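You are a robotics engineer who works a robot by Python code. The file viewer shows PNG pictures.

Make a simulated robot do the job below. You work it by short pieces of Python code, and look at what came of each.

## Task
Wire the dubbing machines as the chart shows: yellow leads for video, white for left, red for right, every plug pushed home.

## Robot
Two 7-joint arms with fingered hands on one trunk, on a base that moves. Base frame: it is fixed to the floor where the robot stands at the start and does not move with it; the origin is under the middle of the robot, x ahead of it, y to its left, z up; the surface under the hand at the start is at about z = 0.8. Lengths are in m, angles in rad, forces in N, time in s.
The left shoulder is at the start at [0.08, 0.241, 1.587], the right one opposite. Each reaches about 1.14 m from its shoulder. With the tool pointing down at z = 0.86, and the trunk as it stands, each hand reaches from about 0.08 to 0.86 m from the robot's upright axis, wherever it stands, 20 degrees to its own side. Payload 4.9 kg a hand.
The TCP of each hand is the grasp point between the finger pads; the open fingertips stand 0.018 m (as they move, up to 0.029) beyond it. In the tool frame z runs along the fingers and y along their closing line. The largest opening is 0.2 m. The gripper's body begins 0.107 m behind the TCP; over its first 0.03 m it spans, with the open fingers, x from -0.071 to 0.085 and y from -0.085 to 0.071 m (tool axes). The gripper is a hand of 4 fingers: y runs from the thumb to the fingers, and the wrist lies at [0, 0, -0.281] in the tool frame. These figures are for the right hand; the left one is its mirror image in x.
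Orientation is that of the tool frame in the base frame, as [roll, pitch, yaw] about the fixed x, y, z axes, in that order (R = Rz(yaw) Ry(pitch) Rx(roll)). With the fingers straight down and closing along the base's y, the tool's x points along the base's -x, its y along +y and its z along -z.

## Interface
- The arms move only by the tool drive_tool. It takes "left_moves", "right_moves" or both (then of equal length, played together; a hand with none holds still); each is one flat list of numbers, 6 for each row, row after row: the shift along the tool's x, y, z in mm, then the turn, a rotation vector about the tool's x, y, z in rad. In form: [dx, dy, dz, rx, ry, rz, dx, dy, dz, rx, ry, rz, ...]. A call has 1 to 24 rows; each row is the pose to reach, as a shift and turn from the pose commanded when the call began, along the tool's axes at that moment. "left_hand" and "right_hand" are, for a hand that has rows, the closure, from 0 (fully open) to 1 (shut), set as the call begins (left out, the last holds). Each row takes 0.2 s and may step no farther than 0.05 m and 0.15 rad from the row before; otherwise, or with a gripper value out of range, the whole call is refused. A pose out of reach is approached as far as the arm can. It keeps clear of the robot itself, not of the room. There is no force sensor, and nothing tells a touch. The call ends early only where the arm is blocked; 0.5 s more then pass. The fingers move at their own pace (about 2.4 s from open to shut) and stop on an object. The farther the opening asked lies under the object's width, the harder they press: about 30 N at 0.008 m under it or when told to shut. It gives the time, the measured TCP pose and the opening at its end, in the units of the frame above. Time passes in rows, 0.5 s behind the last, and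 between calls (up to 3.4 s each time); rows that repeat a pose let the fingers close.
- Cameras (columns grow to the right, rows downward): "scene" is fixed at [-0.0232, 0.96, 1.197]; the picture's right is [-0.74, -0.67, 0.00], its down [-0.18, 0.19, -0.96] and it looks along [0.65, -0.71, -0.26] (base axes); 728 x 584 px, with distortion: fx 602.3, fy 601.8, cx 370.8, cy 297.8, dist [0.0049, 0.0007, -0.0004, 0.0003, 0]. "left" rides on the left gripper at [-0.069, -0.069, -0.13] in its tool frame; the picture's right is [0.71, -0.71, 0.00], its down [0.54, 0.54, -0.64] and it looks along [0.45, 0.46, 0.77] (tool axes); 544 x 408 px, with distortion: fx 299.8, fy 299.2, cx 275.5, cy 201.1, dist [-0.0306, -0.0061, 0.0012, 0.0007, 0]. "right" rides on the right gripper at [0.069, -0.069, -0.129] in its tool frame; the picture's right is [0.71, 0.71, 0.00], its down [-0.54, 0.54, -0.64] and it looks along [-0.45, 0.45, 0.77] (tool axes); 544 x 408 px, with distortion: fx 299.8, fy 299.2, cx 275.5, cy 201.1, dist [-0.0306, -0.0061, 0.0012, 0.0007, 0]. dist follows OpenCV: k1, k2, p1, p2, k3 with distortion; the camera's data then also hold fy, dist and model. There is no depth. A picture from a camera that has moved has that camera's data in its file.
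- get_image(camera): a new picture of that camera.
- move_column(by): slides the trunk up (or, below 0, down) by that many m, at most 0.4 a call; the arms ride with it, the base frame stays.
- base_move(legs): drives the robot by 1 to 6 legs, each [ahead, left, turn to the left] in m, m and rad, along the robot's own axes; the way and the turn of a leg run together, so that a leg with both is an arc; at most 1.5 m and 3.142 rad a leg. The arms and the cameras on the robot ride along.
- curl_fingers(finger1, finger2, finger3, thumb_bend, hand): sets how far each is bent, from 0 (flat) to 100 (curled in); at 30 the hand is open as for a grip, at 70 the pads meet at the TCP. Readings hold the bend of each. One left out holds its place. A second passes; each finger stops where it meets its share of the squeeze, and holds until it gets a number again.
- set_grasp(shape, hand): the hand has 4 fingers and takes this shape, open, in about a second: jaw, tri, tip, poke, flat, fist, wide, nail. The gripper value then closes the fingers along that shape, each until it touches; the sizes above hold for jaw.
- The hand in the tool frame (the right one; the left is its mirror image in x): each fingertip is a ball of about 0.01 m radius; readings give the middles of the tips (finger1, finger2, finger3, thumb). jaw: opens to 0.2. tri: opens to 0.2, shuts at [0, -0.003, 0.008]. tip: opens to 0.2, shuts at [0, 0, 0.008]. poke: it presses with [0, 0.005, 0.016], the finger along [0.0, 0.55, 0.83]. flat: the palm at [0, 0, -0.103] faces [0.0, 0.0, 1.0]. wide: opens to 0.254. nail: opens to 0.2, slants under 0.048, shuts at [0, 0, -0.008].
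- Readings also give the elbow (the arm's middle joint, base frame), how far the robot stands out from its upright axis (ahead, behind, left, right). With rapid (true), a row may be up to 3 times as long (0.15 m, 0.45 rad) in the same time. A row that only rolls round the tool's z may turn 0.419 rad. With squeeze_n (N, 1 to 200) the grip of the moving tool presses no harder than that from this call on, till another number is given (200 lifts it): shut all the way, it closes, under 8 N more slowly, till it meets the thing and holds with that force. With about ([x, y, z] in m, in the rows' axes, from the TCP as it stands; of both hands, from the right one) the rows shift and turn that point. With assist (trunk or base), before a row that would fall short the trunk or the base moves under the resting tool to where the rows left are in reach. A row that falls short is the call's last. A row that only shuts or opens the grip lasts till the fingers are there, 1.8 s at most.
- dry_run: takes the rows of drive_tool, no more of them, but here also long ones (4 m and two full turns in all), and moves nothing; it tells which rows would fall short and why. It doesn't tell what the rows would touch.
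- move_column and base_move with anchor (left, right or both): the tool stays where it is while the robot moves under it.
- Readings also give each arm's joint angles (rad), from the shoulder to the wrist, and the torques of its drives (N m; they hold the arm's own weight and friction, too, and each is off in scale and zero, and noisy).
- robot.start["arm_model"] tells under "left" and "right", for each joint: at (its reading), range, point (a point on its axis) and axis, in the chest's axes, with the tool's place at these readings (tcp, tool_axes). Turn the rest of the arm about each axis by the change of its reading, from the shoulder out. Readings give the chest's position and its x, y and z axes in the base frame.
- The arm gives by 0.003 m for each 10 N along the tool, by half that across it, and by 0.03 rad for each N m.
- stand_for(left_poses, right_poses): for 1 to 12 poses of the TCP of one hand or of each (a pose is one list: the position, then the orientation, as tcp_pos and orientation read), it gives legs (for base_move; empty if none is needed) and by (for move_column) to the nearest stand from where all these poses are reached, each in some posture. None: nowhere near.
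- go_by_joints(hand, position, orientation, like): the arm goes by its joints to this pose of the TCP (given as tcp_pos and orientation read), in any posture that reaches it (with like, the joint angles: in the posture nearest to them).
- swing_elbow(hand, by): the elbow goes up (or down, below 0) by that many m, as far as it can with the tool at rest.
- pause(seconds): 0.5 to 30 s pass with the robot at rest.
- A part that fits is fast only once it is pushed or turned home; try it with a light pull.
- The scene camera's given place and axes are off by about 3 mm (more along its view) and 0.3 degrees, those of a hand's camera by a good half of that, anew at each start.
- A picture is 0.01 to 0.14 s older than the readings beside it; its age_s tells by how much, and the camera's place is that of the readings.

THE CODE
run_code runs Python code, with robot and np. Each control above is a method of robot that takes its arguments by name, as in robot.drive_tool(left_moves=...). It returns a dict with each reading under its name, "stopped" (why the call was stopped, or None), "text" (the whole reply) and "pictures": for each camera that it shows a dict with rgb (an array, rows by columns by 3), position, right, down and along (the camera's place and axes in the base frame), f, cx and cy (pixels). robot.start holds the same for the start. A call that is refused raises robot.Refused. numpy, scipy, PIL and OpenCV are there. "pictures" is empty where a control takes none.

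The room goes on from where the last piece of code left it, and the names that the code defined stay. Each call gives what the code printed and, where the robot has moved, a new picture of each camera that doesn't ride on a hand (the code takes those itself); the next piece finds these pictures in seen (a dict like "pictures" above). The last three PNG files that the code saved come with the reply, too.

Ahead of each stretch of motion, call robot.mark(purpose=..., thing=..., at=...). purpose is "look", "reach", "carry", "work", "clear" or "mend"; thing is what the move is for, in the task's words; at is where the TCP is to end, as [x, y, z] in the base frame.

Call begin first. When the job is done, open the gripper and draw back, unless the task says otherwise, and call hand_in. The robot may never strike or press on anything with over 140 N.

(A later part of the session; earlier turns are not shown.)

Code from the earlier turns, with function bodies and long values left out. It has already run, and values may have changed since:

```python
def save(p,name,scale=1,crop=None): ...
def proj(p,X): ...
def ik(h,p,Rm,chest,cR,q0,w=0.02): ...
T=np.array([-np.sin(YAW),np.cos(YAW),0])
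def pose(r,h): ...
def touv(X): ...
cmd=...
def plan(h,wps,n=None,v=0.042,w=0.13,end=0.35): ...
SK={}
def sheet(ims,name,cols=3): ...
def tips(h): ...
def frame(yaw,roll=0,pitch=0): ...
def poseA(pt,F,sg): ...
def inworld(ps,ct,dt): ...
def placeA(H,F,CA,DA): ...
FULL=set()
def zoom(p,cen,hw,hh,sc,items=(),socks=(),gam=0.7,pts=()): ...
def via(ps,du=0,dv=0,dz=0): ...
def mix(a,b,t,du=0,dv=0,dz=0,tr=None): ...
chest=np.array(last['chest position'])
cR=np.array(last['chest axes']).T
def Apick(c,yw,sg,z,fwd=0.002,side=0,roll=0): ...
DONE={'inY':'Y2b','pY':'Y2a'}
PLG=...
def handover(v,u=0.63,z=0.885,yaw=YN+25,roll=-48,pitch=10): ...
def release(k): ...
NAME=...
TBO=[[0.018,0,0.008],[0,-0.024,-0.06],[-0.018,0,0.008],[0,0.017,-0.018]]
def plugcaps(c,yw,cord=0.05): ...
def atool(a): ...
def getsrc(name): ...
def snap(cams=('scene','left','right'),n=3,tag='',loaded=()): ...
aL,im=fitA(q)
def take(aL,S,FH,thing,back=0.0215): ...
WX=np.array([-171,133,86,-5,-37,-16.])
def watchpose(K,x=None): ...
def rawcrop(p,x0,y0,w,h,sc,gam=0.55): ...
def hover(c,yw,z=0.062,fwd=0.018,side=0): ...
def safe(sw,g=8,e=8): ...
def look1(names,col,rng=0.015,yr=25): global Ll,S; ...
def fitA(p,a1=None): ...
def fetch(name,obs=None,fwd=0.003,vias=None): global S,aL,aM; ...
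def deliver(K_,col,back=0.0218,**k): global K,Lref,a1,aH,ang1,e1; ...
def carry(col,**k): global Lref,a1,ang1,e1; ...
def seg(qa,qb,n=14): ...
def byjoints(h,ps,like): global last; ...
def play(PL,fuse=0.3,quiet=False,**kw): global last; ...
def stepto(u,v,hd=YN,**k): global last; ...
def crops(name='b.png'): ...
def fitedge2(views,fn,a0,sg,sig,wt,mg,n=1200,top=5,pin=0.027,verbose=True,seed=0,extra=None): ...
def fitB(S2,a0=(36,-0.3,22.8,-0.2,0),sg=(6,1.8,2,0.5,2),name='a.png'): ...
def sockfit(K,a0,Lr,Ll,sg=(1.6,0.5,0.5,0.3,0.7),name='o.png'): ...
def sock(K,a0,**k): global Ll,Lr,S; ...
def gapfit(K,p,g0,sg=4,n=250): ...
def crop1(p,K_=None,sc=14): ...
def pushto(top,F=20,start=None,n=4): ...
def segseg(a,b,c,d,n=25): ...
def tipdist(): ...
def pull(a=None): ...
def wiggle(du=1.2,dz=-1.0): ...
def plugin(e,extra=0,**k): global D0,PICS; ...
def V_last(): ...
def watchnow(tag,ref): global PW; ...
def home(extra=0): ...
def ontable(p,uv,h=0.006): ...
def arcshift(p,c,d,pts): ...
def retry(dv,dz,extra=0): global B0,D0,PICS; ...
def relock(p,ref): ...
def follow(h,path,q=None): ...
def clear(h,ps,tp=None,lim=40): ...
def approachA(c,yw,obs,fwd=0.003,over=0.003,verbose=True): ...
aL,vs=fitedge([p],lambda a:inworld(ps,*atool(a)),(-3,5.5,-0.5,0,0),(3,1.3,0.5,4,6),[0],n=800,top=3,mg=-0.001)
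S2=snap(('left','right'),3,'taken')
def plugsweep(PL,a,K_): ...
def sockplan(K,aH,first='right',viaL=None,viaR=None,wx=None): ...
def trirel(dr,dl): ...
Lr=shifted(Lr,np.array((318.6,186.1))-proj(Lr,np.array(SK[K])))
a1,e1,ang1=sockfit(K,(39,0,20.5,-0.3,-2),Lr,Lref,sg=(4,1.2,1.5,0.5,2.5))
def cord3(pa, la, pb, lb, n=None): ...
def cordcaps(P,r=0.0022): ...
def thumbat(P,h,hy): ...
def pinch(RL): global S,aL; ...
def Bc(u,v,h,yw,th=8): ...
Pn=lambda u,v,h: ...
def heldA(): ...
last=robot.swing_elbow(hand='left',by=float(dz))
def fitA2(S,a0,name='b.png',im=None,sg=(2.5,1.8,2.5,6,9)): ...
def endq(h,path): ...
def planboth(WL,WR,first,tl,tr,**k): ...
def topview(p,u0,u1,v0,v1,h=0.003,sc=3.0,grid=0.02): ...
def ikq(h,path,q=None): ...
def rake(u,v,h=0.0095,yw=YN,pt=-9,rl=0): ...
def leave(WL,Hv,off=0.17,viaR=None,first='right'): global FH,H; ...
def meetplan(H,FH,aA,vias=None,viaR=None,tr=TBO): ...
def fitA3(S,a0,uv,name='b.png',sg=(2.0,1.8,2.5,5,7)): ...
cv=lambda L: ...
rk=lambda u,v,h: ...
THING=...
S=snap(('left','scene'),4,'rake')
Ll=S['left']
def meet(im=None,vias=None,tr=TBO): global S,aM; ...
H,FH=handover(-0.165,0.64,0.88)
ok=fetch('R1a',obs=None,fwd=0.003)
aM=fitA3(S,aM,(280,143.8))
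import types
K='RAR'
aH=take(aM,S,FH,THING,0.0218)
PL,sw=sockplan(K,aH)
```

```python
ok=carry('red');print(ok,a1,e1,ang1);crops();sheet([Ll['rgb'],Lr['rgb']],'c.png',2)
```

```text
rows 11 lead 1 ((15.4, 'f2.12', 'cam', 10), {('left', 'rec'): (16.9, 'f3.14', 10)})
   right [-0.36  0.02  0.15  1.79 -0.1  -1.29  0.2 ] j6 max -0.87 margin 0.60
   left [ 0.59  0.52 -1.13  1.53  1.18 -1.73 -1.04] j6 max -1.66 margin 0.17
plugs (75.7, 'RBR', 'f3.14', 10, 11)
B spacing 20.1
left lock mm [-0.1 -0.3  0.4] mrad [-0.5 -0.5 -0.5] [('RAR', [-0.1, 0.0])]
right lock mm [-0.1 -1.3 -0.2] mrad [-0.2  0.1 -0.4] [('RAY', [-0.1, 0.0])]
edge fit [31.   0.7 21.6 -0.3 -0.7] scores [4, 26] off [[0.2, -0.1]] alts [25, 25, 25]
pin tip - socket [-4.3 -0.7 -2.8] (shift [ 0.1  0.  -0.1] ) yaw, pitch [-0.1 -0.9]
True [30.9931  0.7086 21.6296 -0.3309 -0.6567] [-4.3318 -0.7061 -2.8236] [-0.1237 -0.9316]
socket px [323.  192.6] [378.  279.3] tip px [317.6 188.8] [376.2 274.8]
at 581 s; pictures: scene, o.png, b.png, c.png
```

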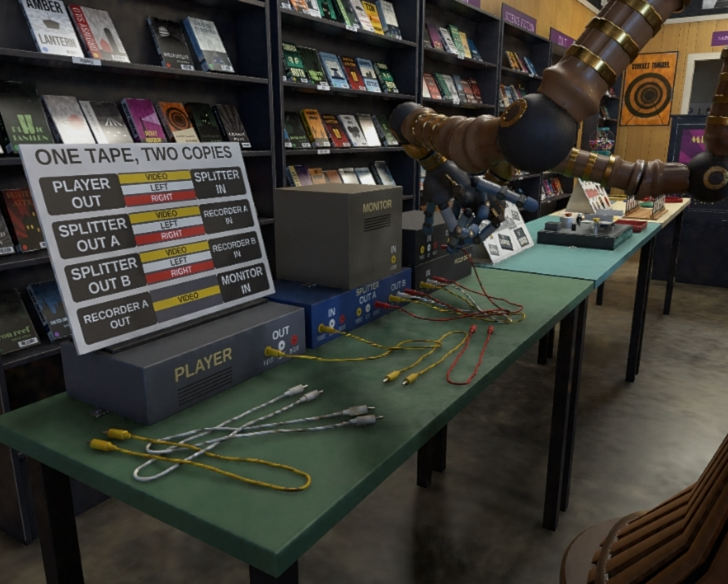

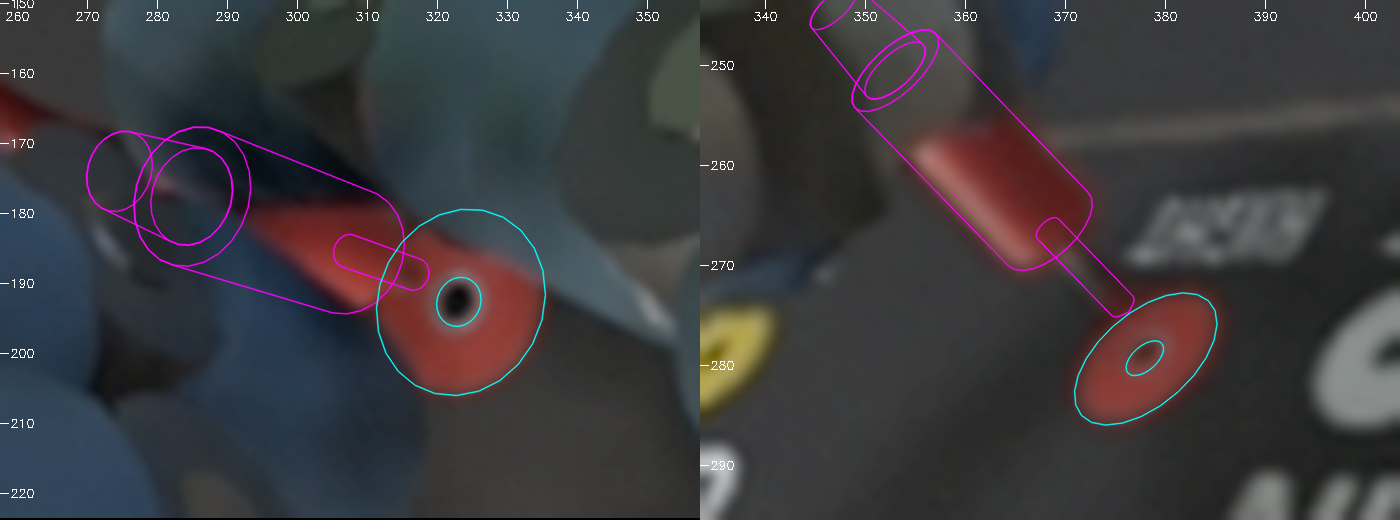

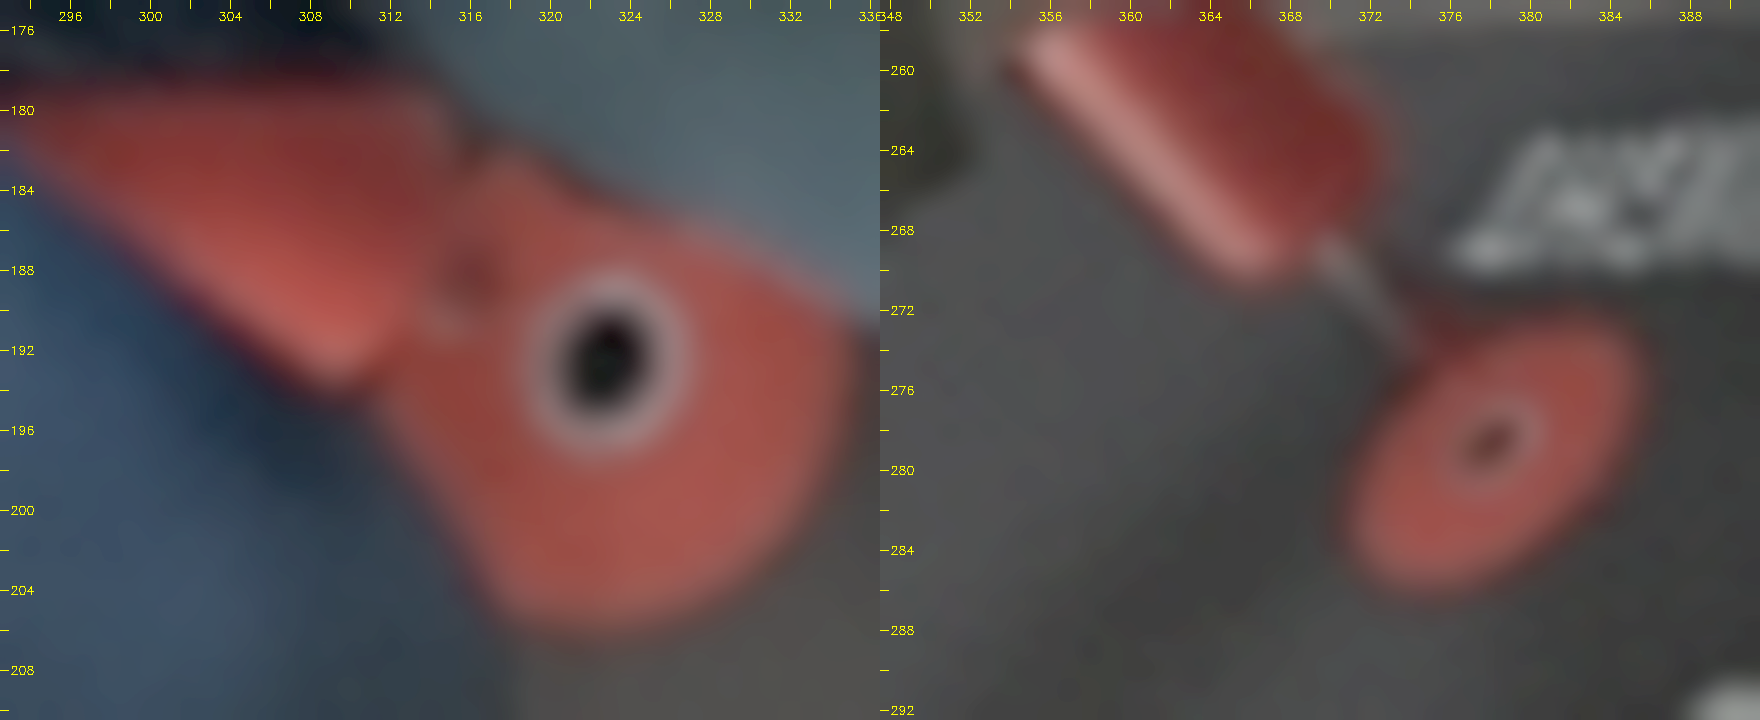

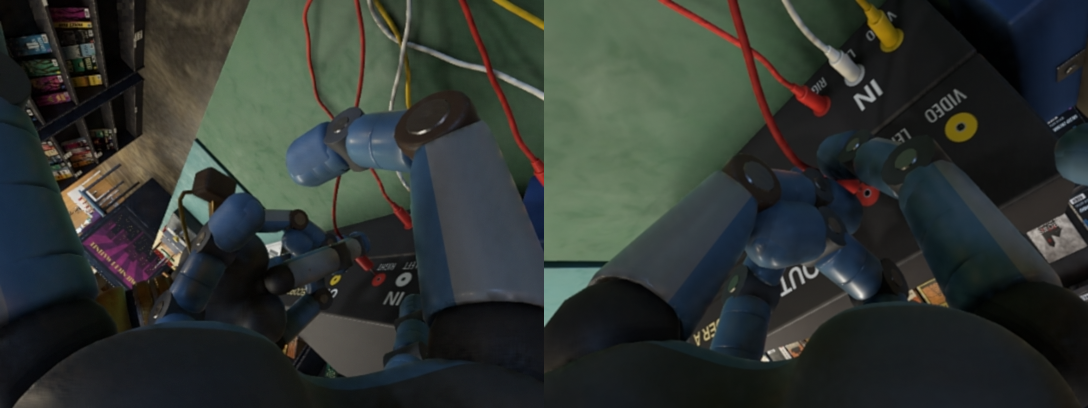

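```python
ok=plugin((-4.4,0.1,-3.4))
```

```text
force [ 3.1  0.1 -0.5] tips from socket [-44.1   0.7   1.1] bent -1.1 apart 20.7
[shift -0.4 -0.7] gap 10.6 yaw -0.6 pitch -0.8 scores [17, 16, 13, 13, 14, 14, 14, 15, 16, 16, 18, 20, 20, 18, 16, 12, 8] hole grey 27
top 28.6 give [-4.7  0.4 -3.8] force [15.8  0.7 -0.2] tips from socket [-32.8   0.7   0.8] bent -8.2 apart 20.6
[shift 0.1 -0.7] tips 32.8, home at 33.5
force [-5.6  1.   1.1] tips from socket [-35.7   1.3   0.7] bent 2.0 apart 21.4
[shift -1.2 -1.3] HOME, see picture
at 585 s; pictures: scene, o.png
```

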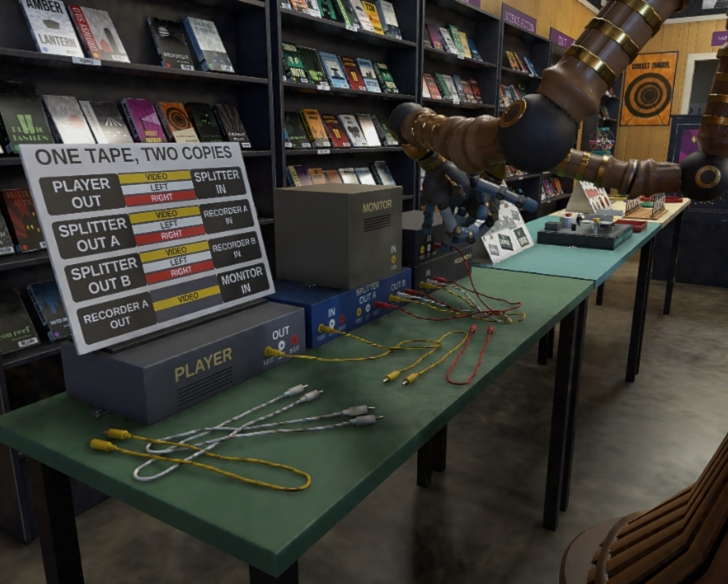

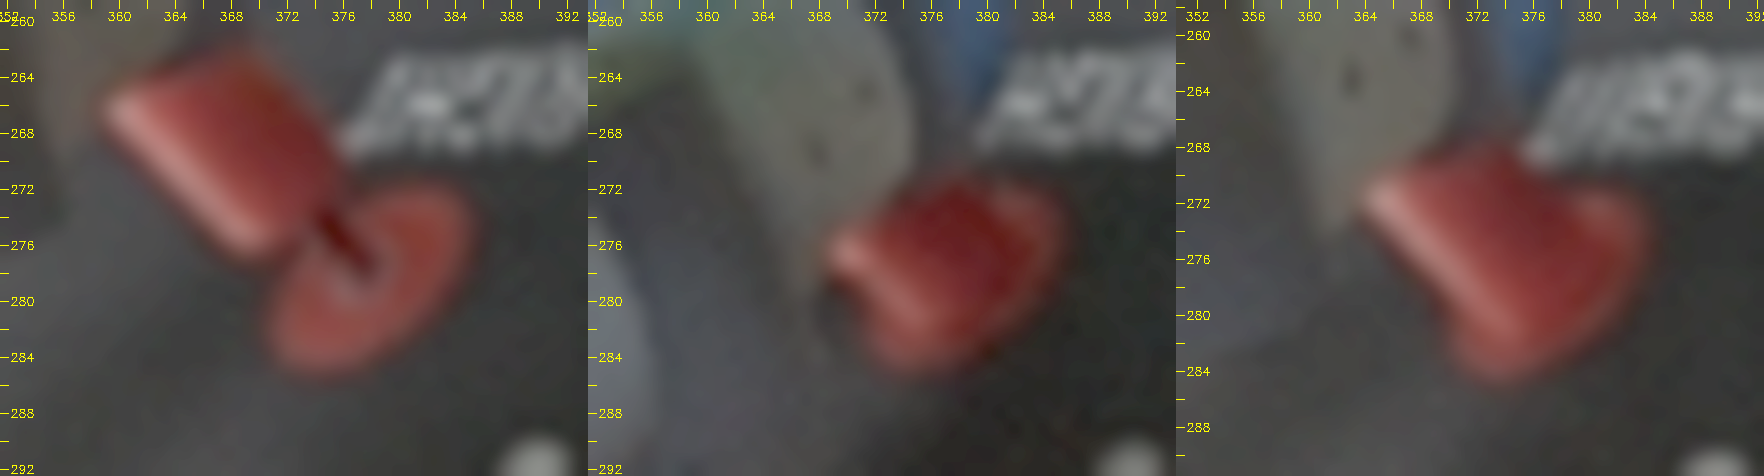

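```python
FULL.add(K);DONE[K]='R1a'
S=snap(('scene',),5,'sc')
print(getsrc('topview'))
im=topview(S['scene'],0.48,0.84,-0.3,0.3,0.004,2500,0.05)
save(im,'a.png') if im is not None else None
sheet([rawcrop(S['scene'],300,285,240,120,7)],'b.png',1)
```

```text
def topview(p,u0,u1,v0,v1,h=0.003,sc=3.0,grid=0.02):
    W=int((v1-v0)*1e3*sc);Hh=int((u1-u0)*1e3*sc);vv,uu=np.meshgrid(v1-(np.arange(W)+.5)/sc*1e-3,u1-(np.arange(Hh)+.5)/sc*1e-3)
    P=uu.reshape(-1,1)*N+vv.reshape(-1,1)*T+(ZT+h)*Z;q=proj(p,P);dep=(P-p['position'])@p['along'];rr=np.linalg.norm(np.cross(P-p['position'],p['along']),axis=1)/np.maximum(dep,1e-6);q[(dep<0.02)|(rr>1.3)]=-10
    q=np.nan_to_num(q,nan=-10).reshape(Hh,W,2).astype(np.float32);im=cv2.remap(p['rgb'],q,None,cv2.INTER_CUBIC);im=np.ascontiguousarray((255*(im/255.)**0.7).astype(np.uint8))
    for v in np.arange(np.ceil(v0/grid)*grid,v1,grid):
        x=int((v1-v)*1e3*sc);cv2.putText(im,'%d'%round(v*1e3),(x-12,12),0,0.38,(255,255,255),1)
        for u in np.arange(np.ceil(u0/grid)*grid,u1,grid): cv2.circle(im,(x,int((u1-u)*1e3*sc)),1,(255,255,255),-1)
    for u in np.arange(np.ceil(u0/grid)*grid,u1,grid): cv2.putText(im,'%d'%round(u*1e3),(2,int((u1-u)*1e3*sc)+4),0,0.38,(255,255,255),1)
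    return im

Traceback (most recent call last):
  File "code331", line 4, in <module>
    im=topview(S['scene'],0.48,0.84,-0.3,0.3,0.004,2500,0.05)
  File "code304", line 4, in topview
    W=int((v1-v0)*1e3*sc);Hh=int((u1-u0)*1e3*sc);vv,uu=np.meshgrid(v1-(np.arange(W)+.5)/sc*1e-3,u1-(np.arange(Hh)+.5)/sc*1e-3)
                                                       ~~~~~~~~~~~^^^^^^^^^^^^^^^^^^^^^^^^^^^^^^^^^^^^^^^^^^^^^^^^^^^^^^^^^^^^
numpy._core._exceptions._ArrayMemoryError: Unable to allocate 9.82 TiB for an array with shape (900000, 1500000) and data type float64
at 585 s; pictures: none, as the robot has not moved
```

```python
im=topview(S['scene'],0.48,0.84,-0.3,0.3,0.004,2.5,0.05)
sheet([im],'a.png',1)
sheet([rawcrop(S['scene'],300,285,240,120,7)],'b.png',1)
print({k:(np.round(touv(v[0]),3).tolist(),round(v[1],1)) for k,v in PLG.items()})
```

```text
{'Y3a': ([0.613, 0.131, 0.805], np.float64(103.6)), 'Y3b': ([0.582, 0.129, 0.805], np.float64(107.0)), 'W1a': ([0.717, 0.26, 0.805], -90), 'W1b': ([0.683, 0.264, 0.805], -90), 'W2a': ([0.591, 0.268, 0.805], -120), 'W2b': ([0.565, 0.288, 0.805], -120), 'Y1a': ([0.826, 0.505, 0.805], 20), 'Y1b': ([0.821, 0.536, 0.805], 20), 'R1a': ([0.674, -0.194, 0.805], -101), 'R1b': ([0.668, -0.214, 0.805], np.float64(-85.1)), 'R2a': ([0.654, -0.223, 0.805], np.float64(84.7)), 'R2b': ([0.669, -0.167, 0.805], np.float64(-57.2)), 'R3a': ([0.603, -0.191, 0.805], np.float64(-65.5)), 'R3b': ([0.569, -0.196, 0.805], np.float64(-66.8)), 'W3a': ([0.717, -0.312, 0.805], np.float64(87.9)), 'W3b': ([0.695, -0.274, 0.805], np.float64(67.3)), 'Y4a': ([0.58, -0.298, 0.805], np.float64(99.5)), 'Y4b': ([0.547, -0.227, 0.805], np.float64(113.8))}
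at 585 s; pictures: a.png, b.png
```

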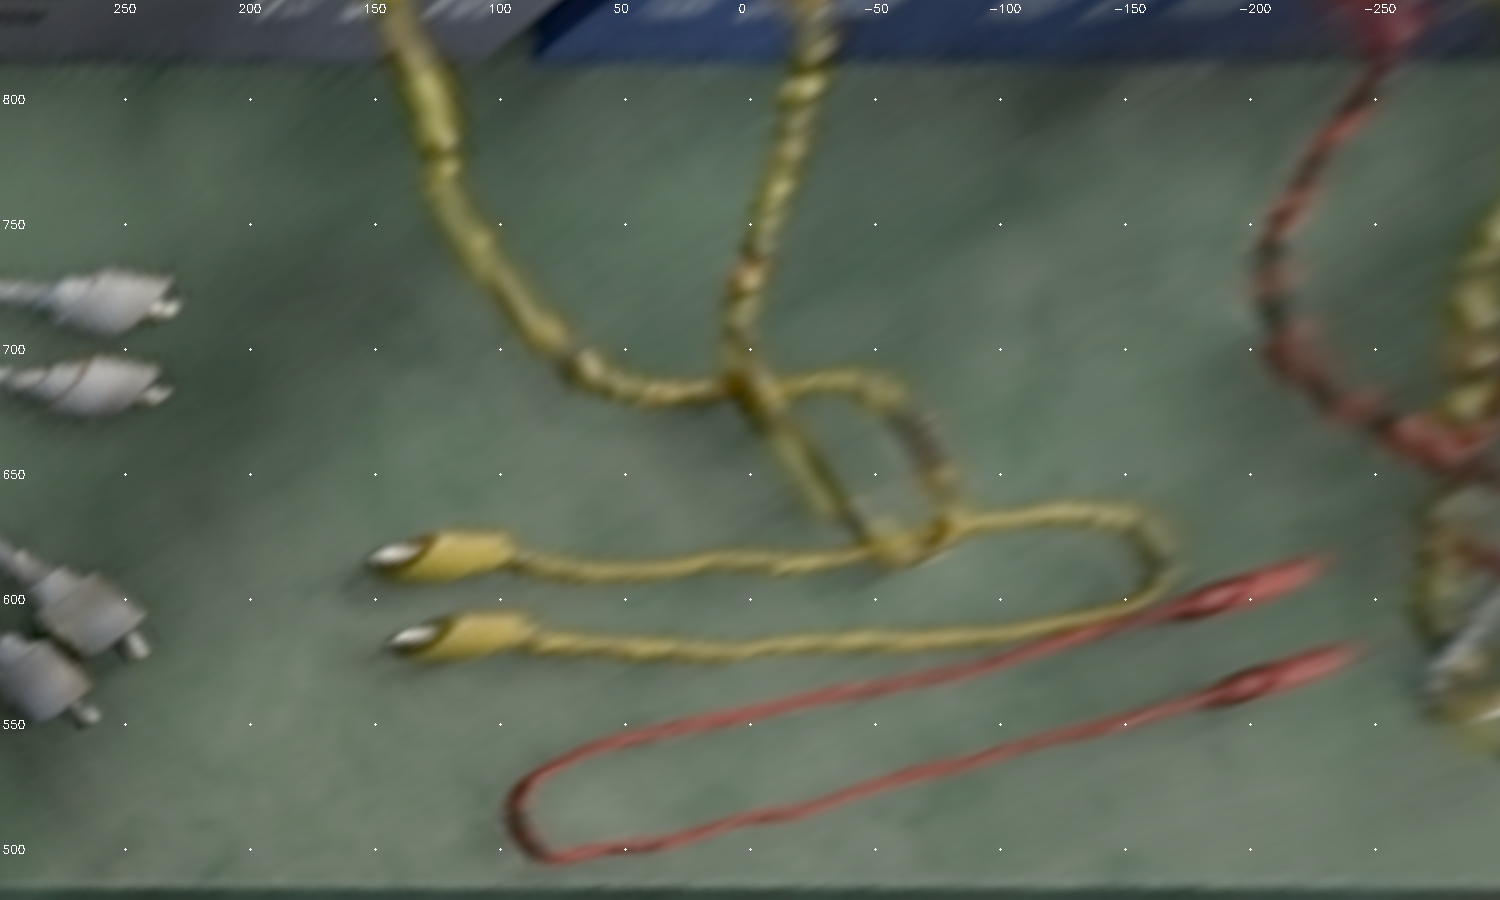

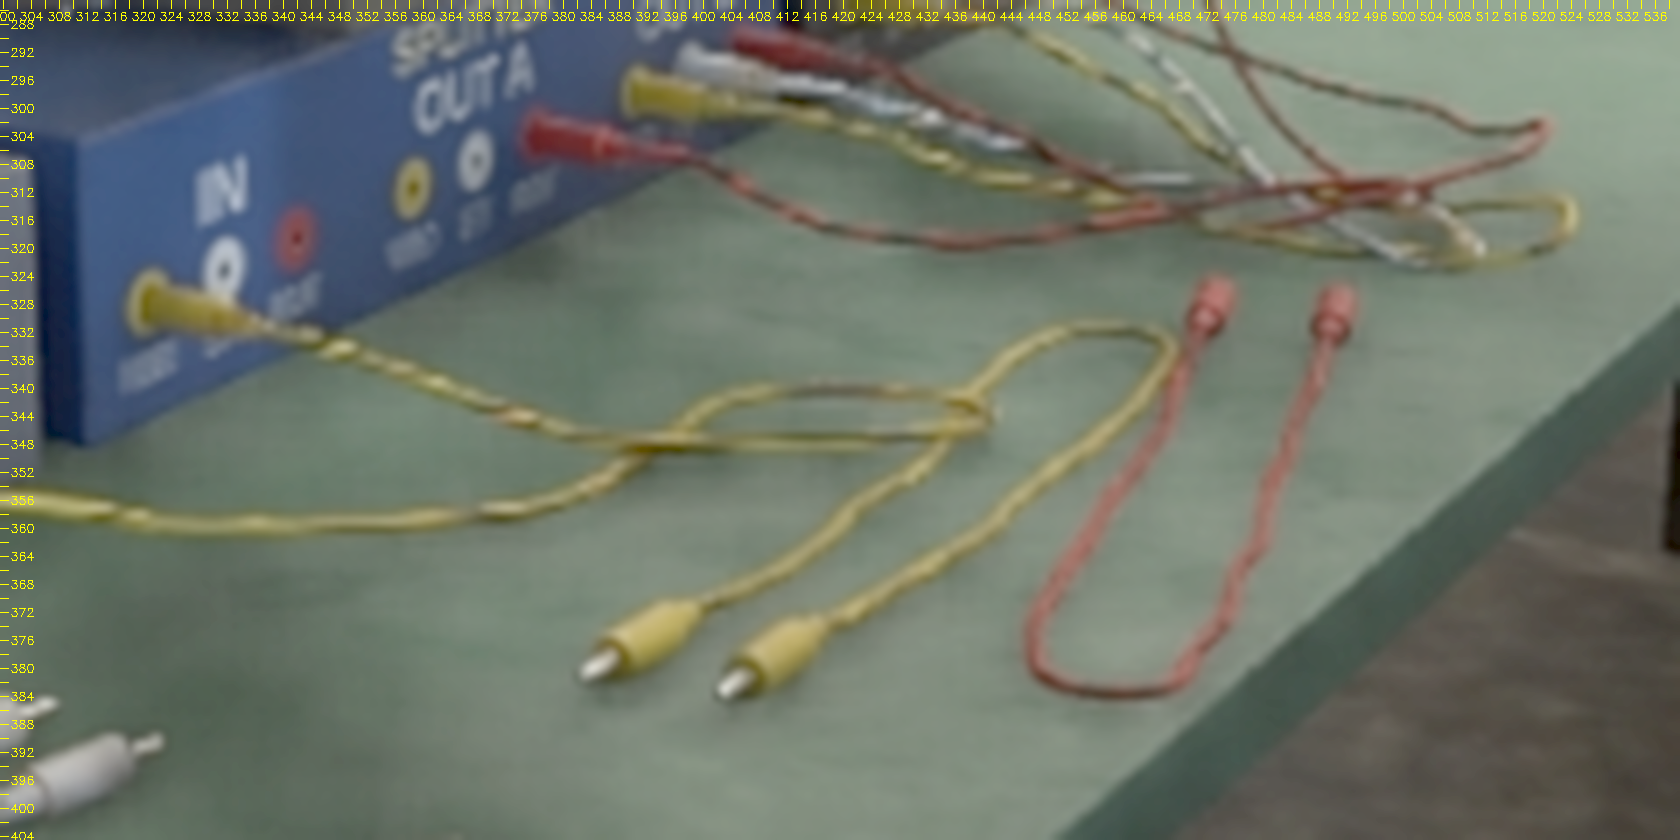

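```python
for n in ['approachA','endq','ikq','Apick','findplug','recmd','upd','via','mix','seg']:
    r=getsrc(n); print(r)
DB=0.15
hv=hover(*PLG['Y3a'],z=0.07,fwd=0.03,side=0.008);hvs=(hv[0]-DB*T,hv[1])
Hv=handover(0.0-DB,0.64)
c0=cmd['left']
PL,sw=leave([mix(via(c0,du=-0.04),via(hvs,dz=0.06,du=-0.02),0.5,tr=0.6),hvs],Hv);print(sw,len(PL['left']))
```

```text
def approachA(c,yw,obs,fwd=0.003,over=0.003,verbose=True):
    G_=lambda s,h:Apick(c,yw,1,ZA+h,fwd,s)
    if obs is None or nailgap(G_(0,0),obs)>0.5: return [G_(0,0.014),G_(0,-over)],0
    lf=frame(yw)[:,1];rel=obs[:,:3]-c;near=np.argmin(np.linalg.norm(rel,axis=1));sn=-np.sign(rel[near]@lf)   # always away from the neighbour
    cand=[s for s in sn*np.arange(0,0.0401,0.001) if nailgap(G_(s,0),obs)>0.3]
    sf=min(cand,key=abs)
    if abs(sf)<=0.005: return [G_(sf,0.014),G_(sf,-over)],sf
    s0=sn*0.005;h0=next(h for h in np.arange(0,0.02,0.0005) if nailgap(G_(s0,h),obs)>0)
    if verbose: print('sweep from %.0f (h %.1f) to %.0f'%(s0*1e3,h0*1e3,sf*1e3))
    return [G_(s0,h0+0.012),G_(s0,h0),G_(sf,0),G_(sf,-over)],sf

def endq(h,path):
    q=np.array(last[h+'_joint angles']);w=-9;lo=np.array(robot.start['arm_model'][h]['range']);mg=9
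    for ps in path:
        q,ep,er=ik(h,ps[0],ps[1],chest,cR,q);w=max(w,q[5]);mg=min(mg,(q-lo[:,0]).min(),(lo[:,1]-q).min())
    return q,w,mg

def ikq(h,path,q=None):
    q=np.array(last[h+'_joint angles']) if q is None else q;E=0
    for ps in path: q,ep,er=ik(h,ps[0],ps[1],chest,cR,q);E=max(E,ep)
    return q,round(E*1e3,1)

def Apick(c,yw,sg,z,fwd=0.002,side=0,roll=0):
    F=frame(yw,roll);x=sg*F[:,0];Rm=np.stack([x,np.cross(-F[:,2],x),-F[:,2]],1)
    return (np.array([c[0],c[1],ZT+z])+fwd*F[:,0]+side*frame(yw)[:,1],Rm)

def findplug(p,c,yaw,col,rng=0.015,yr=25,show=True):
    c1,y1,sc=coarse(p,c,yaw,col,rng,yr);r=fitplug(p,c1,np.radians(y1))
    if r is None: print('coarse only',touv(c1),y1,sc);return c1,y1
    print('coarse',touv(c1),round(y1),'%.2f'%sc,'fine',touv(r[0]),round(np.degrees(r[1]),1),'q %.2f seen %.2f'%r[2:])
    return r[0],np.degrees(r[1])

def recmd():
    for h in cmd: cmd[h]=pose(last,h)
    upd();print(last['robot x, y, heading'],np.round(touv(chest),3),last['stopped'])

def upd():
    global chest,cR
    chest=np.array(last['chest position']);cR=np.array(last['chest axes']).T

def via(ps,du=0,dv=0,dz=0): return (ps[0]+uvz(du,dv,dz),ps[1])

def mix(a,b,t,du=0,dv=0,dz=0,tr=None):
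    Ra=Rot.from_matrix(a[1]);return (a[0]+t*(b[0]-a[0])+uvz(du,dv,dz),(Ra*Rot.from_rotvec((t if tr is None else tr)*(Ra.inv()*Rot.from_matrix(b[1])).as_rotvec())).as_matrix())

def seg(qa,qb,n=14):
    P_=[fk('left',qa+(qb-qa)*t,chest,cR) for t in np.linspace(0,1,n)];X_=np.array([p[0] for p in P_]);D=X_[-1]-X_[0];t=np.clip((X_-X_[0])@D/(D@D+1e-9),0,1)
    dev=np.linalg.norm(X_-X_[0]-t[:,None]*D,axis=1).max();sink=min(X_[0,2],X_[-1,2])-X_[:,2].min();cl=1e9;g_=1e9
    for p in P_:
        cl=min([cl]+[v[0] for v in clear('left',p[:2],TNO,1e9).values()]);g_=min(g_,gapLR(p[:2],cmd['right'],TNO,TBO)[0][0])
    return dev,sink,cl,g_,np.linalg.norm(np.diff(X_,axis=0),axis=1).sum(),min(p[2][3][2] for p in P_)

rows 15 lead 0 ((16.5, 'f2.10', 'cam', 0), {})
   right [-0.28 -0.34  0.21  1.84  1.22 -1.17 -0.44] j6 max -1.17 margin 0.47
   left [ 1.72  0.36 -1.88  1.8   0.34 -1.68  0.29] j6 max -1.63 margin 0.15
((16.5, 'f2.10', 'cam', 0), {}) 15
at 585 s; pictures: scene
```

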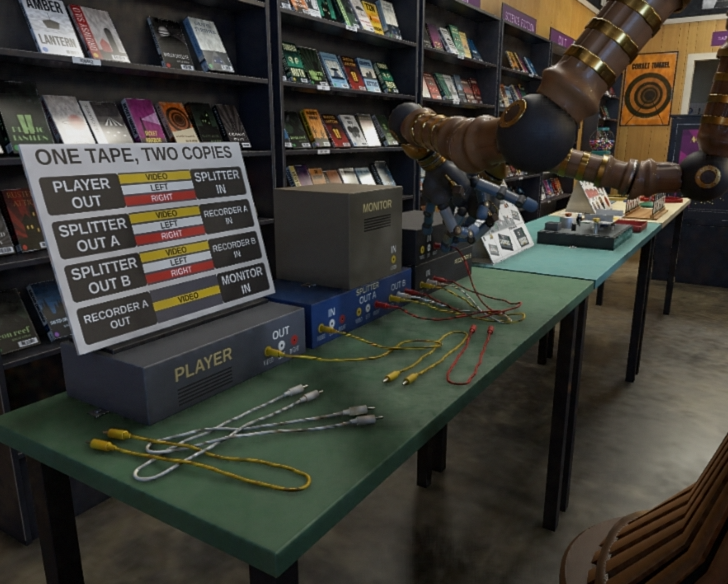

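```python
print(np.round(last['left_joint angles'],2),WX,np.round(robot.start['arm_model']['left']['range'],2).tolist())
def viaF(a,b,t,yaw,roll,pitch,**k):
    p=mix(a,b,t,**k)[0];return (p,poseA(p,frame(yaw,roll,pitch),1)[1])
yw=PLG['Y3a'][1]
for ym,rm,t in [(90,-48,.5),(104,-48,.6),(104,-48,.3),(60,-48,.4),(30,0,.3),(30,0,.7),(104,-60,.5),(60,-24,.5)]:
    W=[viaF(via(c0,du=-0.04),via(hvs,dz=0.06,du=-0.02),t,ym,rm,0),hvs]
    R_=plan('left',W,v=0.045,w=0.13);q,w,mg=endq('left',R_);print(ym,rm,t,len(R_),np.round(q,2),round(w,2),round(mg,2))
q,ep,er=ik('left',hvs[0],hvs[1],chest,cR,np.array([0.68,0.33,-1.21,1.56,0.31,-1.67,0.3]));print(np.round(q,2),ep,er,seg(np.array(last['left_joint angles']),q))
```

```text
[ 0.68  0.61 -1.31  1.56  1.29 -1.63 -0.99] [-171.  133.   86.   -5.  -37.  -16.] [[-1.87, 1.87], [-1.15, 2.16], [-2.57, 2.57], [0.03, 2.57], [-2.86, 2.86], [-2.01, 2.01], [-3.0, 3.0]]
90 -48 0.5 21 [ 1.3   0.94 -2.1   1.8   0.81 -1.3   0.86] -0.91 0.02
104 -48 0.6 23 [ 1.14  1.15 -2.24  1.8   0.94 -1.1   1.04] -0.96 0.02
104 -48 0.3 23 [ 1.5   0.65 -1.96  1.8   0.6  -1.53  0.59] -1.1 0.02
60 -48 0.4 19 [ 1.6   0.5  -1.9   1.8   0.47 -1.62  0.44] -0.75 0.02
30 0 0.3 18 [ 1.68  0.4  -1.88  1.8   0.38 -1.67  0.34] -1.64 0.14
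30 0 0.7 18 [ 1.76  0.32 -1.88  1.8   0.3  -1.7   0.25] -1.65 0.11
104 -60 0.5 25 [ 1.03  1.26 -2.33  1.8   1.   -0.97  1.15] -0.79 0.02
60 -24 0.5 17 [ 1.77  0.31 -1.88  1.8   0.29 -1.7   0.24] -1.4 0.02
[ 0.98 -0.07 -0.76  1.8  -0.05 -1.75 -0.15] 1.934777794809364e-05 0.00012437890774143683 (np.float64(0.07451177167114427), np.float64(0.0), -11.5, 13.2, np.float64(0.3976295866421722), np.float64(1.1169633033330977))
at 585 s; pictures: none, as the robot has not moved
```

```python
def sh(ps,d): return (ps[0]-d*T,ps[1])
def chain(q,poses,start):
    old=cmd['left'];out=[]
    cur=start
    for W in poses:
        cmd['left']=cur;R_=plan('left',W,v=0.042,w=0.125);q,E=ikq('left',R_,q);out.append((np.round(q,2).tolist(),E));cur=W[-1]
    cmd['left']=old;return out
Hs,Fs=handover(0.0-DB,0.64)
aA=placeA(Hs,Fs,*atool(np.array([-4,-2,-2,0,-2.])))
pk=sh(Apick(*PLG['Y3a'],1,0.02),DB);wA=sh(watchpose('aY'),DB)
for q0 in ([1.72,0.36,-1.88,1.8,0.34,-1.68,0.29],[0.98,-0.07,-0.76,1.8,-0.05,-1.75,-0.15]):
    for tr in (0.25,0.42):
        for o in chain(np.array(q0),[[pk],[mix(pk,aA,0.42,dz=0.022,tr=tr),aA],[mix(aA,wA,0.45,du=-0.018,dv=0.02,dz=0.012),wA]],hvs): print(o)
        print()
```

```text
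([1.65, 0.3, -1.86, 1.67, 0.29, -1.58, 0.3], np.float64(0.0))
([1.53, 0.81, -2.25, 1.75, 1.21, -0.5, -0.95], np.float64(0.0))
([0.95, 1.03, -1.94, 1.34, 1.82, -1.25, -1.41], np.float64(0.0))

([1.65, 0.3, -1.86, 1.67, 0.29, -1.58, 0.3], np.float64(0.0))
([1.55, 0.79, -2.24, 1.75, 1.2, -0.53, -0.98], np.float64(0.0))
([0.96, 1.02, -1.92, 1.34, 1.8, -1.26, -1.41], np.float64(0.0))

([0.95, -0.06, -0.8, 1.67, -0.04, -1.63, -0.08], np.float64(0.0))
([0.85, -0.22, -0.48, 1.75, 0.74, -1.43, -1.67], np.float64(0.0))
([0.67, 0.35, -0.68, 1.34, 0.82, -1.99, -1.6], np.float64(0.0))

([0.95, -0.06, -0.8, 1.67, -0.04, -1.63, -0.08], np.float64(0.0))
([0.86, -0.22, -0.49, 1.75, 0.73, -1.43, -1.67], np.float64(0.0))
([0.67, 0.35, -0.68, 1.34, 0.82, -1.99, -1.6], np.float64(0.0))
at 585 s; pictures: none, as the robot has not moved
```

```python
c0=cmd['left'];mid=mix(via(c0,du=-0.05),via(hvs,dz=0.09,du=-0.02),0.55,tr=0.3)
PL,sw=leave([mid],handover(0.0-DB,0.64));print(sw,len(PL['left']))
qm,_,_=endq('left',PL['left'])
q,ep,er=ik('left',hvs[0],hvs[1],chest,cR,np.array([1.12,0.08,-1.1,1.8,0.1,-1.72,0.]));print(np.round(q,2))
old=cmd['right'];cmd['right']=PL['right'][-1];print(seg(qm,q));cmd['right']=old
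if safe(sw):
    release(K);THING='yellow plug for Splitter OUT A'
    robot.mark(purpose='reach',thing=THING,at=[float(x) for x in hv[0]])
    play(PL,quiet=True);stepto(0.099,-0.302+DB)
    H,FH=handover(0.0,0.64)
    q,ep,er=ik('left',hv[0],hv[1],chest,cR,q);s_=seg(np.array(last['left_joint angles']),q);print(np.round(q,2),s_)
    if s_[2]>15 and s_[3]>15 and s_[1]<0.01:
        byjoints('left',hv,q);look1(['Y3a','Y3b'],'Y')
```

```text
rows 9 lead 0 ((21.4, 'f2.10', 'cam', 0), {('left', 'rec'): (23.4, 'f3.14', 0)})
   right [-0.28 -0.34  0.21  1.84  1.22 -1.17 -0.44] j6 max -1.17 margin 0.47
   left [ 1.44  0.43 -1.65  1.88  0.98 -1.78 -0.7 ] j6 max -1.64 margin 0.22
((21.4, 'f2.10', 'cam', 0), {('left', 'rec'): (23.4, 'f3.14', 0)}) 9
[ 1.18 -0.09 -0.94  1.8  -0.08 -1.75 -0.18]
(np.float64(0.07600245334541865), np.float64(0.0), 54.5, 83.2, np.float64(0.25289727960374536), np.float64(1.1173901122313967))
right t 586.1 [67.0, 100.0, 67.0, 83.0] [[17.2, -0.7, 7.8], [0.0, -24.3, -59.8], [-18.1, -0.3, 8.9], [-0.2, 17.6, -18.4]]
[0.1211, -0.1288, 0.175] [ 0.101 -0.15   1.565] None
[ 1.17 -0.09 -0.95  1.8  -0.07 -1.75 -0.18] (np.float64(0.08438816549002927), np.float64(0.0), 63.2, 83.3, np.float64(0.2646493197330064), np.float64(1.1169664930244279))
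left t 594.6 None err [ 0.1 -0.5 -0.9] [ 1.2  -0.1  -0.95  1.81 -0.08 -1.75 -0.21]
left lock mm [ 0.5 -0.9  0.4] mrad [-0.  -0.9 -1.5] [('pW', [-0.2, 0.0])]
Y3a coarse [0.6152 0.1301 0.8046] 97 0.98 fine [0.6149 0.1292 0.8046] 98.4 q 0.98 seen 1.00
Y3b coarse [0.5831 0.1218 0.8046] 100 0.97 fine [0.5831 0.1213 0.8046] 99.9 q 0.98 seen 1.00
at 595 s; pictures: scene, a.png
```

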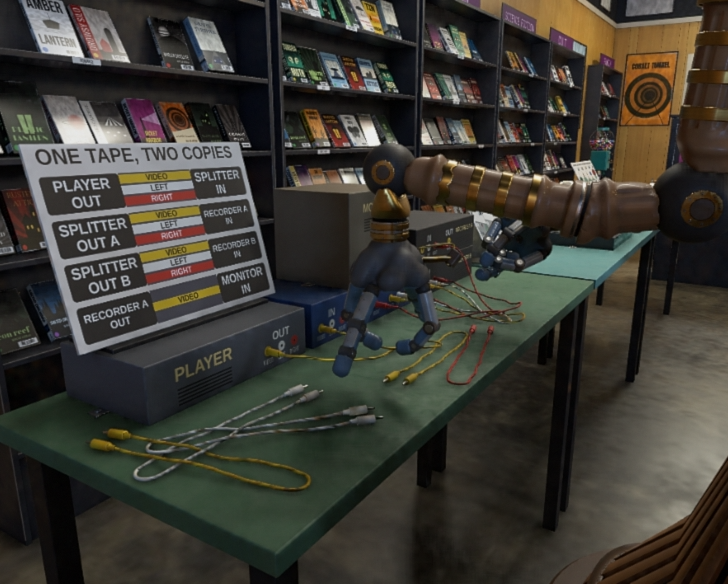

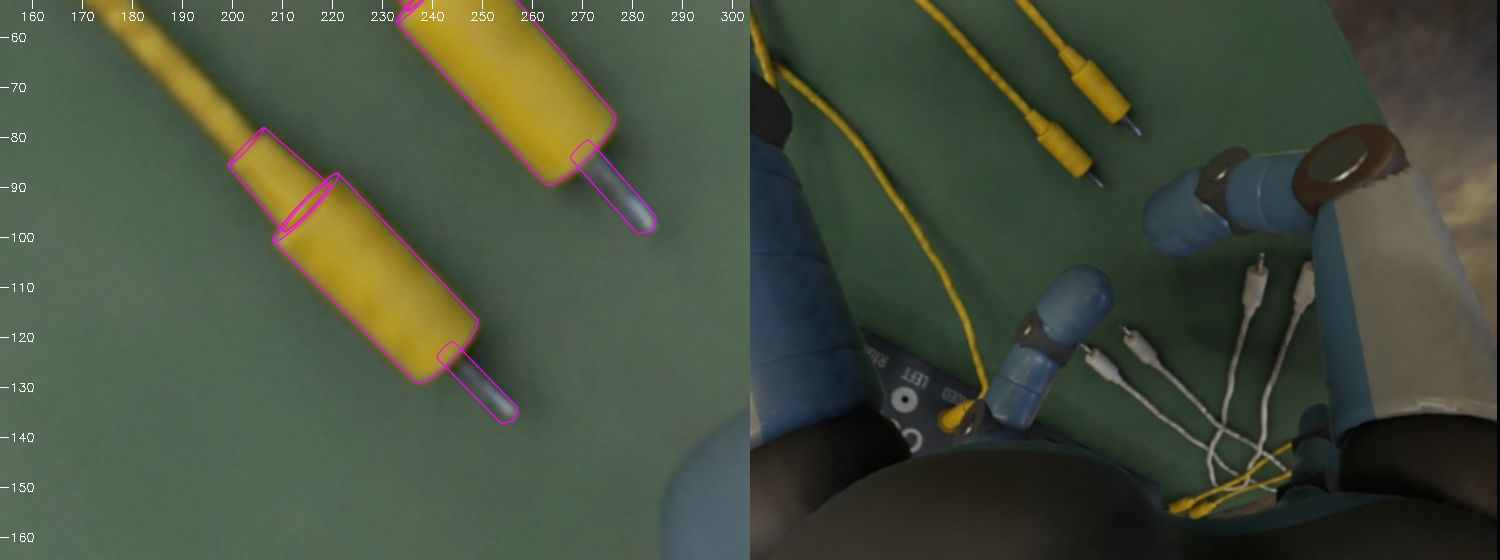

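```python
obs=plugcaps(*PLG['Y3b']);wp,sf=approachA(*PLG['Y3a'],obs,0.002);print(sf,len(wp))
ok=fetch('Y3a',obs,0.002);print(ok,aL,aM)
```

```text
sweep from -5 (h 8.0) to -26
-0.026000000000000002 4
sweep from -5 (h 8.0) to -26
end clear {'table': (-5.6, 'f2.14')}
left t 596.8 pinch uvz [0.641  0.1312 0.797 ] err mm [ 0.7 -0.1  4.9] q [ 1.08  0.06 -1.04  1.56  0.04 -1.6  -0.06]
tip heights mm f2 14.6 th 16.3
spacing 24.6 t 599.5 [25.0, 74.0, 24.0, 63.0] [[-117.6, -0.1, 4.7], [1.3, 11.5, -8.9], [118.7, 0.1, 3.8], [-0.8, -13.1, -8.7]]
edge fit [-1.  -1.5 -0.9 -0.6 -0.9] scores [77] off [] alts [75, 73, 73]
rows 13 lead 0 ((19.1, 'f1.8', 'f1.14', 6), {})
   left [ 0.99 -0.25 -0.58  1.76  0.71 -1.44 -1.72] j6 max -1.40 margin 0.38
   right [-0.41 -0.19  0.09  1.6   1.19 -0.9  -0.44] j6 max -0.90 margin 0.74
t 603.4 [26.0, 75.0, 26.0, 63.0] [[-115.5, -0.4, 6.1], [0.7, 10.3, -8.9], [116.5, 0.6, 6.5], [-0.8, -13.1, -8.7]]
edge fit [-1.6 -1.7 -0.9 -1.7 -3.1] scores [55] off [] alts [54, 54, 51]
rear px [279.7 145.3]
True [-1.0345 -1.5378 -0.9085 -0.6324 -0.9253] [-1.574  -1.6906 -0.8552 -1.7229 -3.1485]
at 603 s; pictures: scene, a.png, b.png
```

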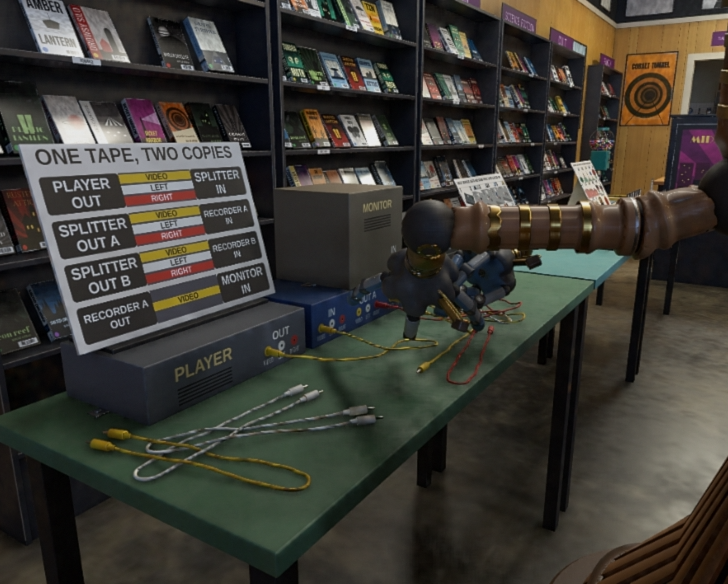

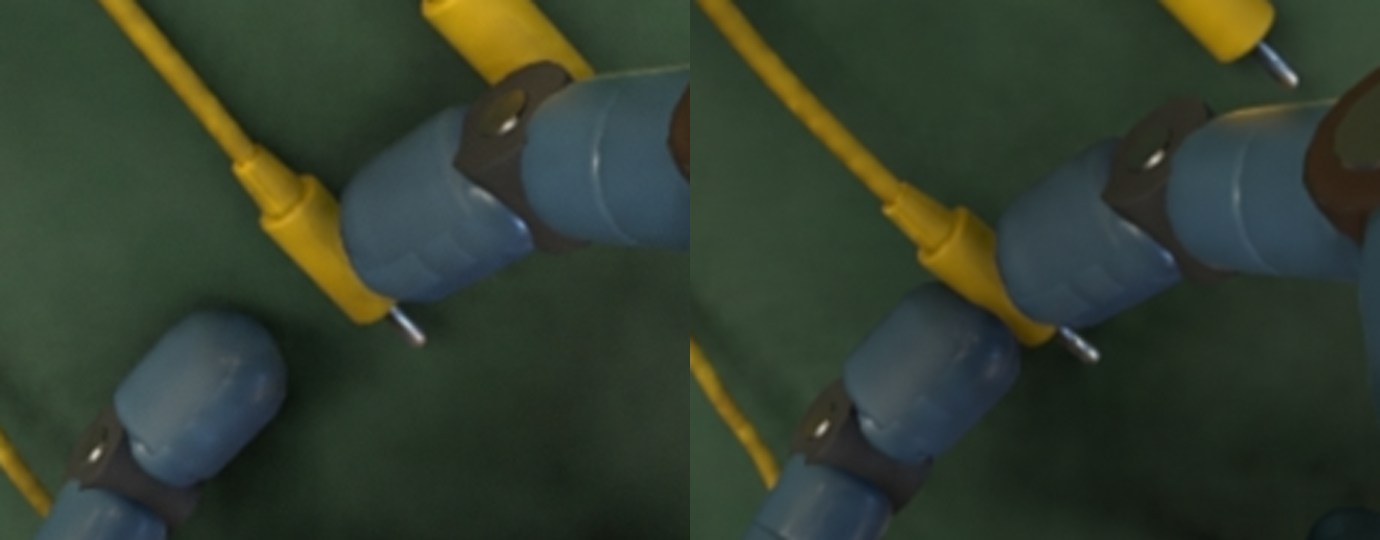

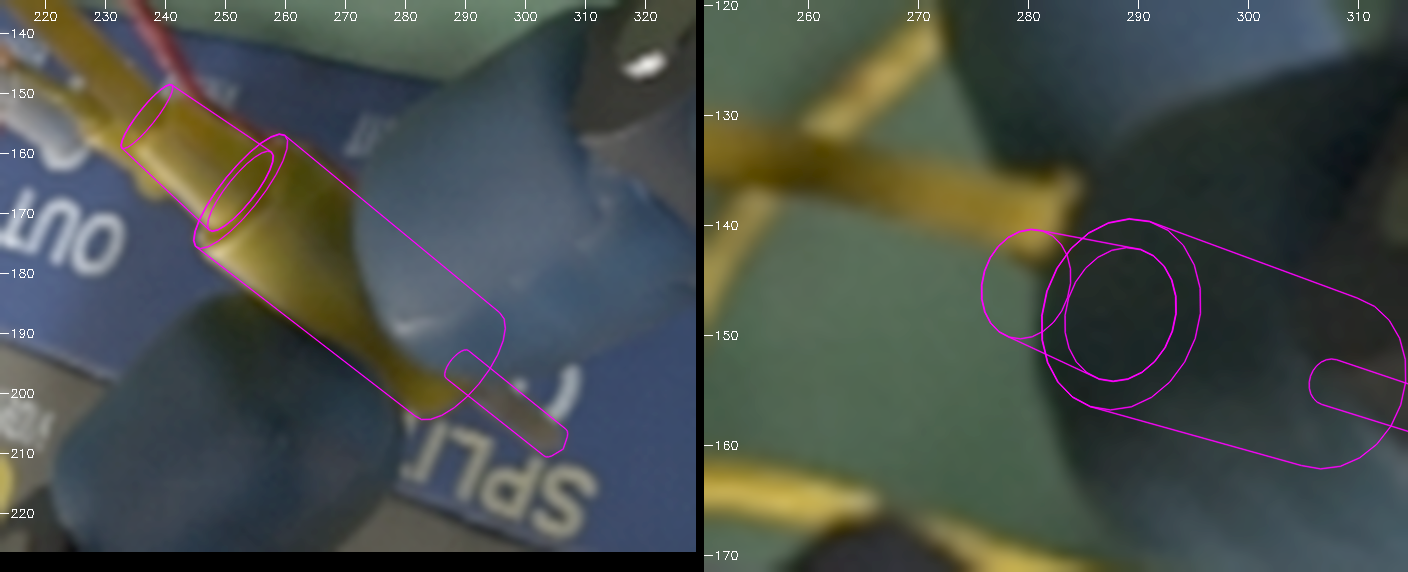

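```python
aM=fitA3(S,aM,(282.3,139.6))
```

```text
edge fit [-2.6 -2.9 -3.  -0.3 -1. ] scores [54] off [] alts [25, 24, 24, 23]
rear px [280.4 139.8]
at 603 s; pictures: b.png
```

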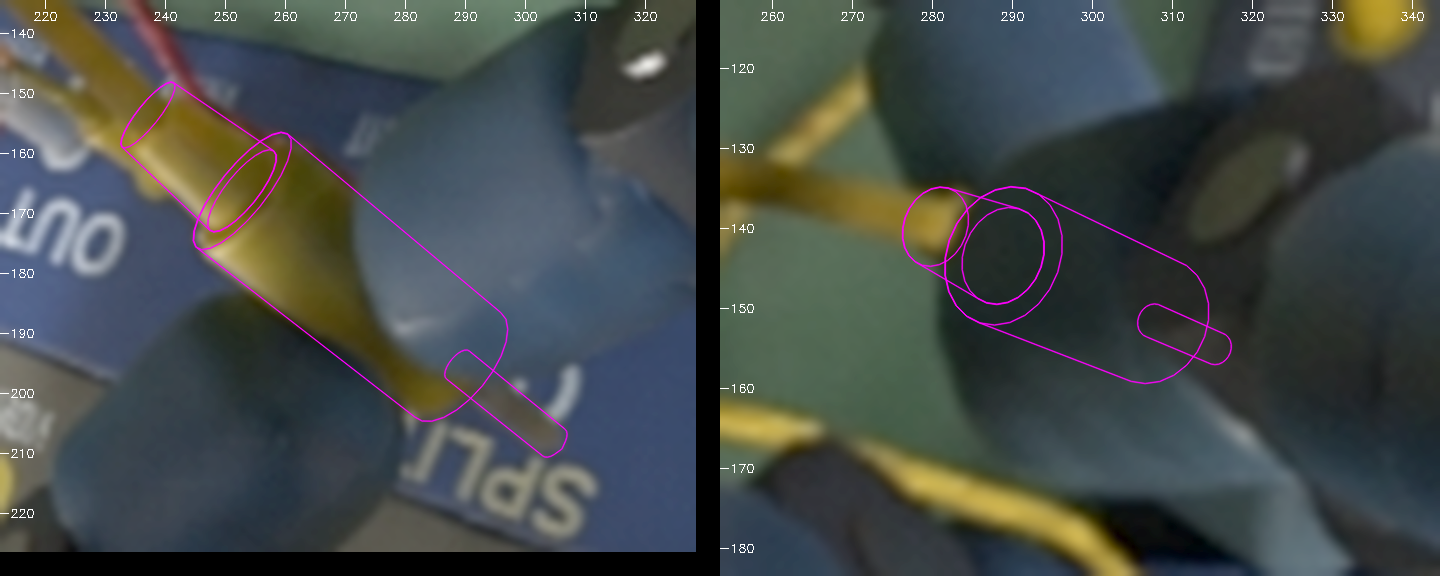

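```python
ok=deliver('aY','yellow');print(ok,aH)
if ok: crops();sheet([Ll['rgb'],Lr['rgb']],'c.png',2)
```

```text
3 [(2.2, 'f2.13', 'th.14'), (4.8, 'th.14', 'f3.14'), (6.1, 'th.14', 'f1.14')]
right t 605.6 [70.0, 100.0, 70.0, 83.0] [[10.2, -0.2, 7.6], [-0.1, -23.7, -59.8], [-11.2, -0.3, 7.9], [-0.1, 17.0, -18.0]]
B spacing 21.4
B spacing 21.7
edge fit [33.5  0.6 21.6  0.  -0.2] scores [25, 86] off [[-0.1, -1.3]] alts [100, 99, 94, 90, 86]
rows 10 lead 0 ((20.3, 'f2.13', 'cam', 9), {('left', 'split'): (16.8, 'f3.14', 9), ('right', 'table'): (23.3, 'f1.14', 9)})
   right [-0.46  0.18 -0.19  1.36 -0.35 -1.08  0.75] j6 max -0.77 margin 0.83
   left [ 0.68  0.36 -0.71  1.33  0.84 -1.98 -1.59] j6 max -1.61 margin 0.03
plugs (33.7, 'aR', 'f3.10', 9, 10)
B spacing 21.7
left lock mm [-0.4 -0.7  0.8] mrad [-1.2 -0.9 -1.4] [('aY', [-0.2, 0.0]), ('aW', [-0.0, 0.1])]
right lock mm [ 0.1 -0.7  0.3] mrad [ 0.2 -0.1 -0.4] [('inW', [0.0, 0.0]), ('inR', [-0.1, 0.1])]
edge fit [33.8  0.8 21.  -0.1 -0.7] scores [15, 28] off [[-0.5, 0.1]] alts [40, 39, 39]
pin tip - socket [-5.2 -1.4  1.5] (shift [-0.1 -0.1  0.2] ) yaw, pitch [-0.5 -0.3]
True [33.4825  0.5569 21.5686  0.0194 -0.2257]
socket px [319.7 184.3] [378.4 281.2] tip px [315.7 186.1] [374.  279.1]
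at 610 s; pictures: scene, o.png, b.png, c.png
```

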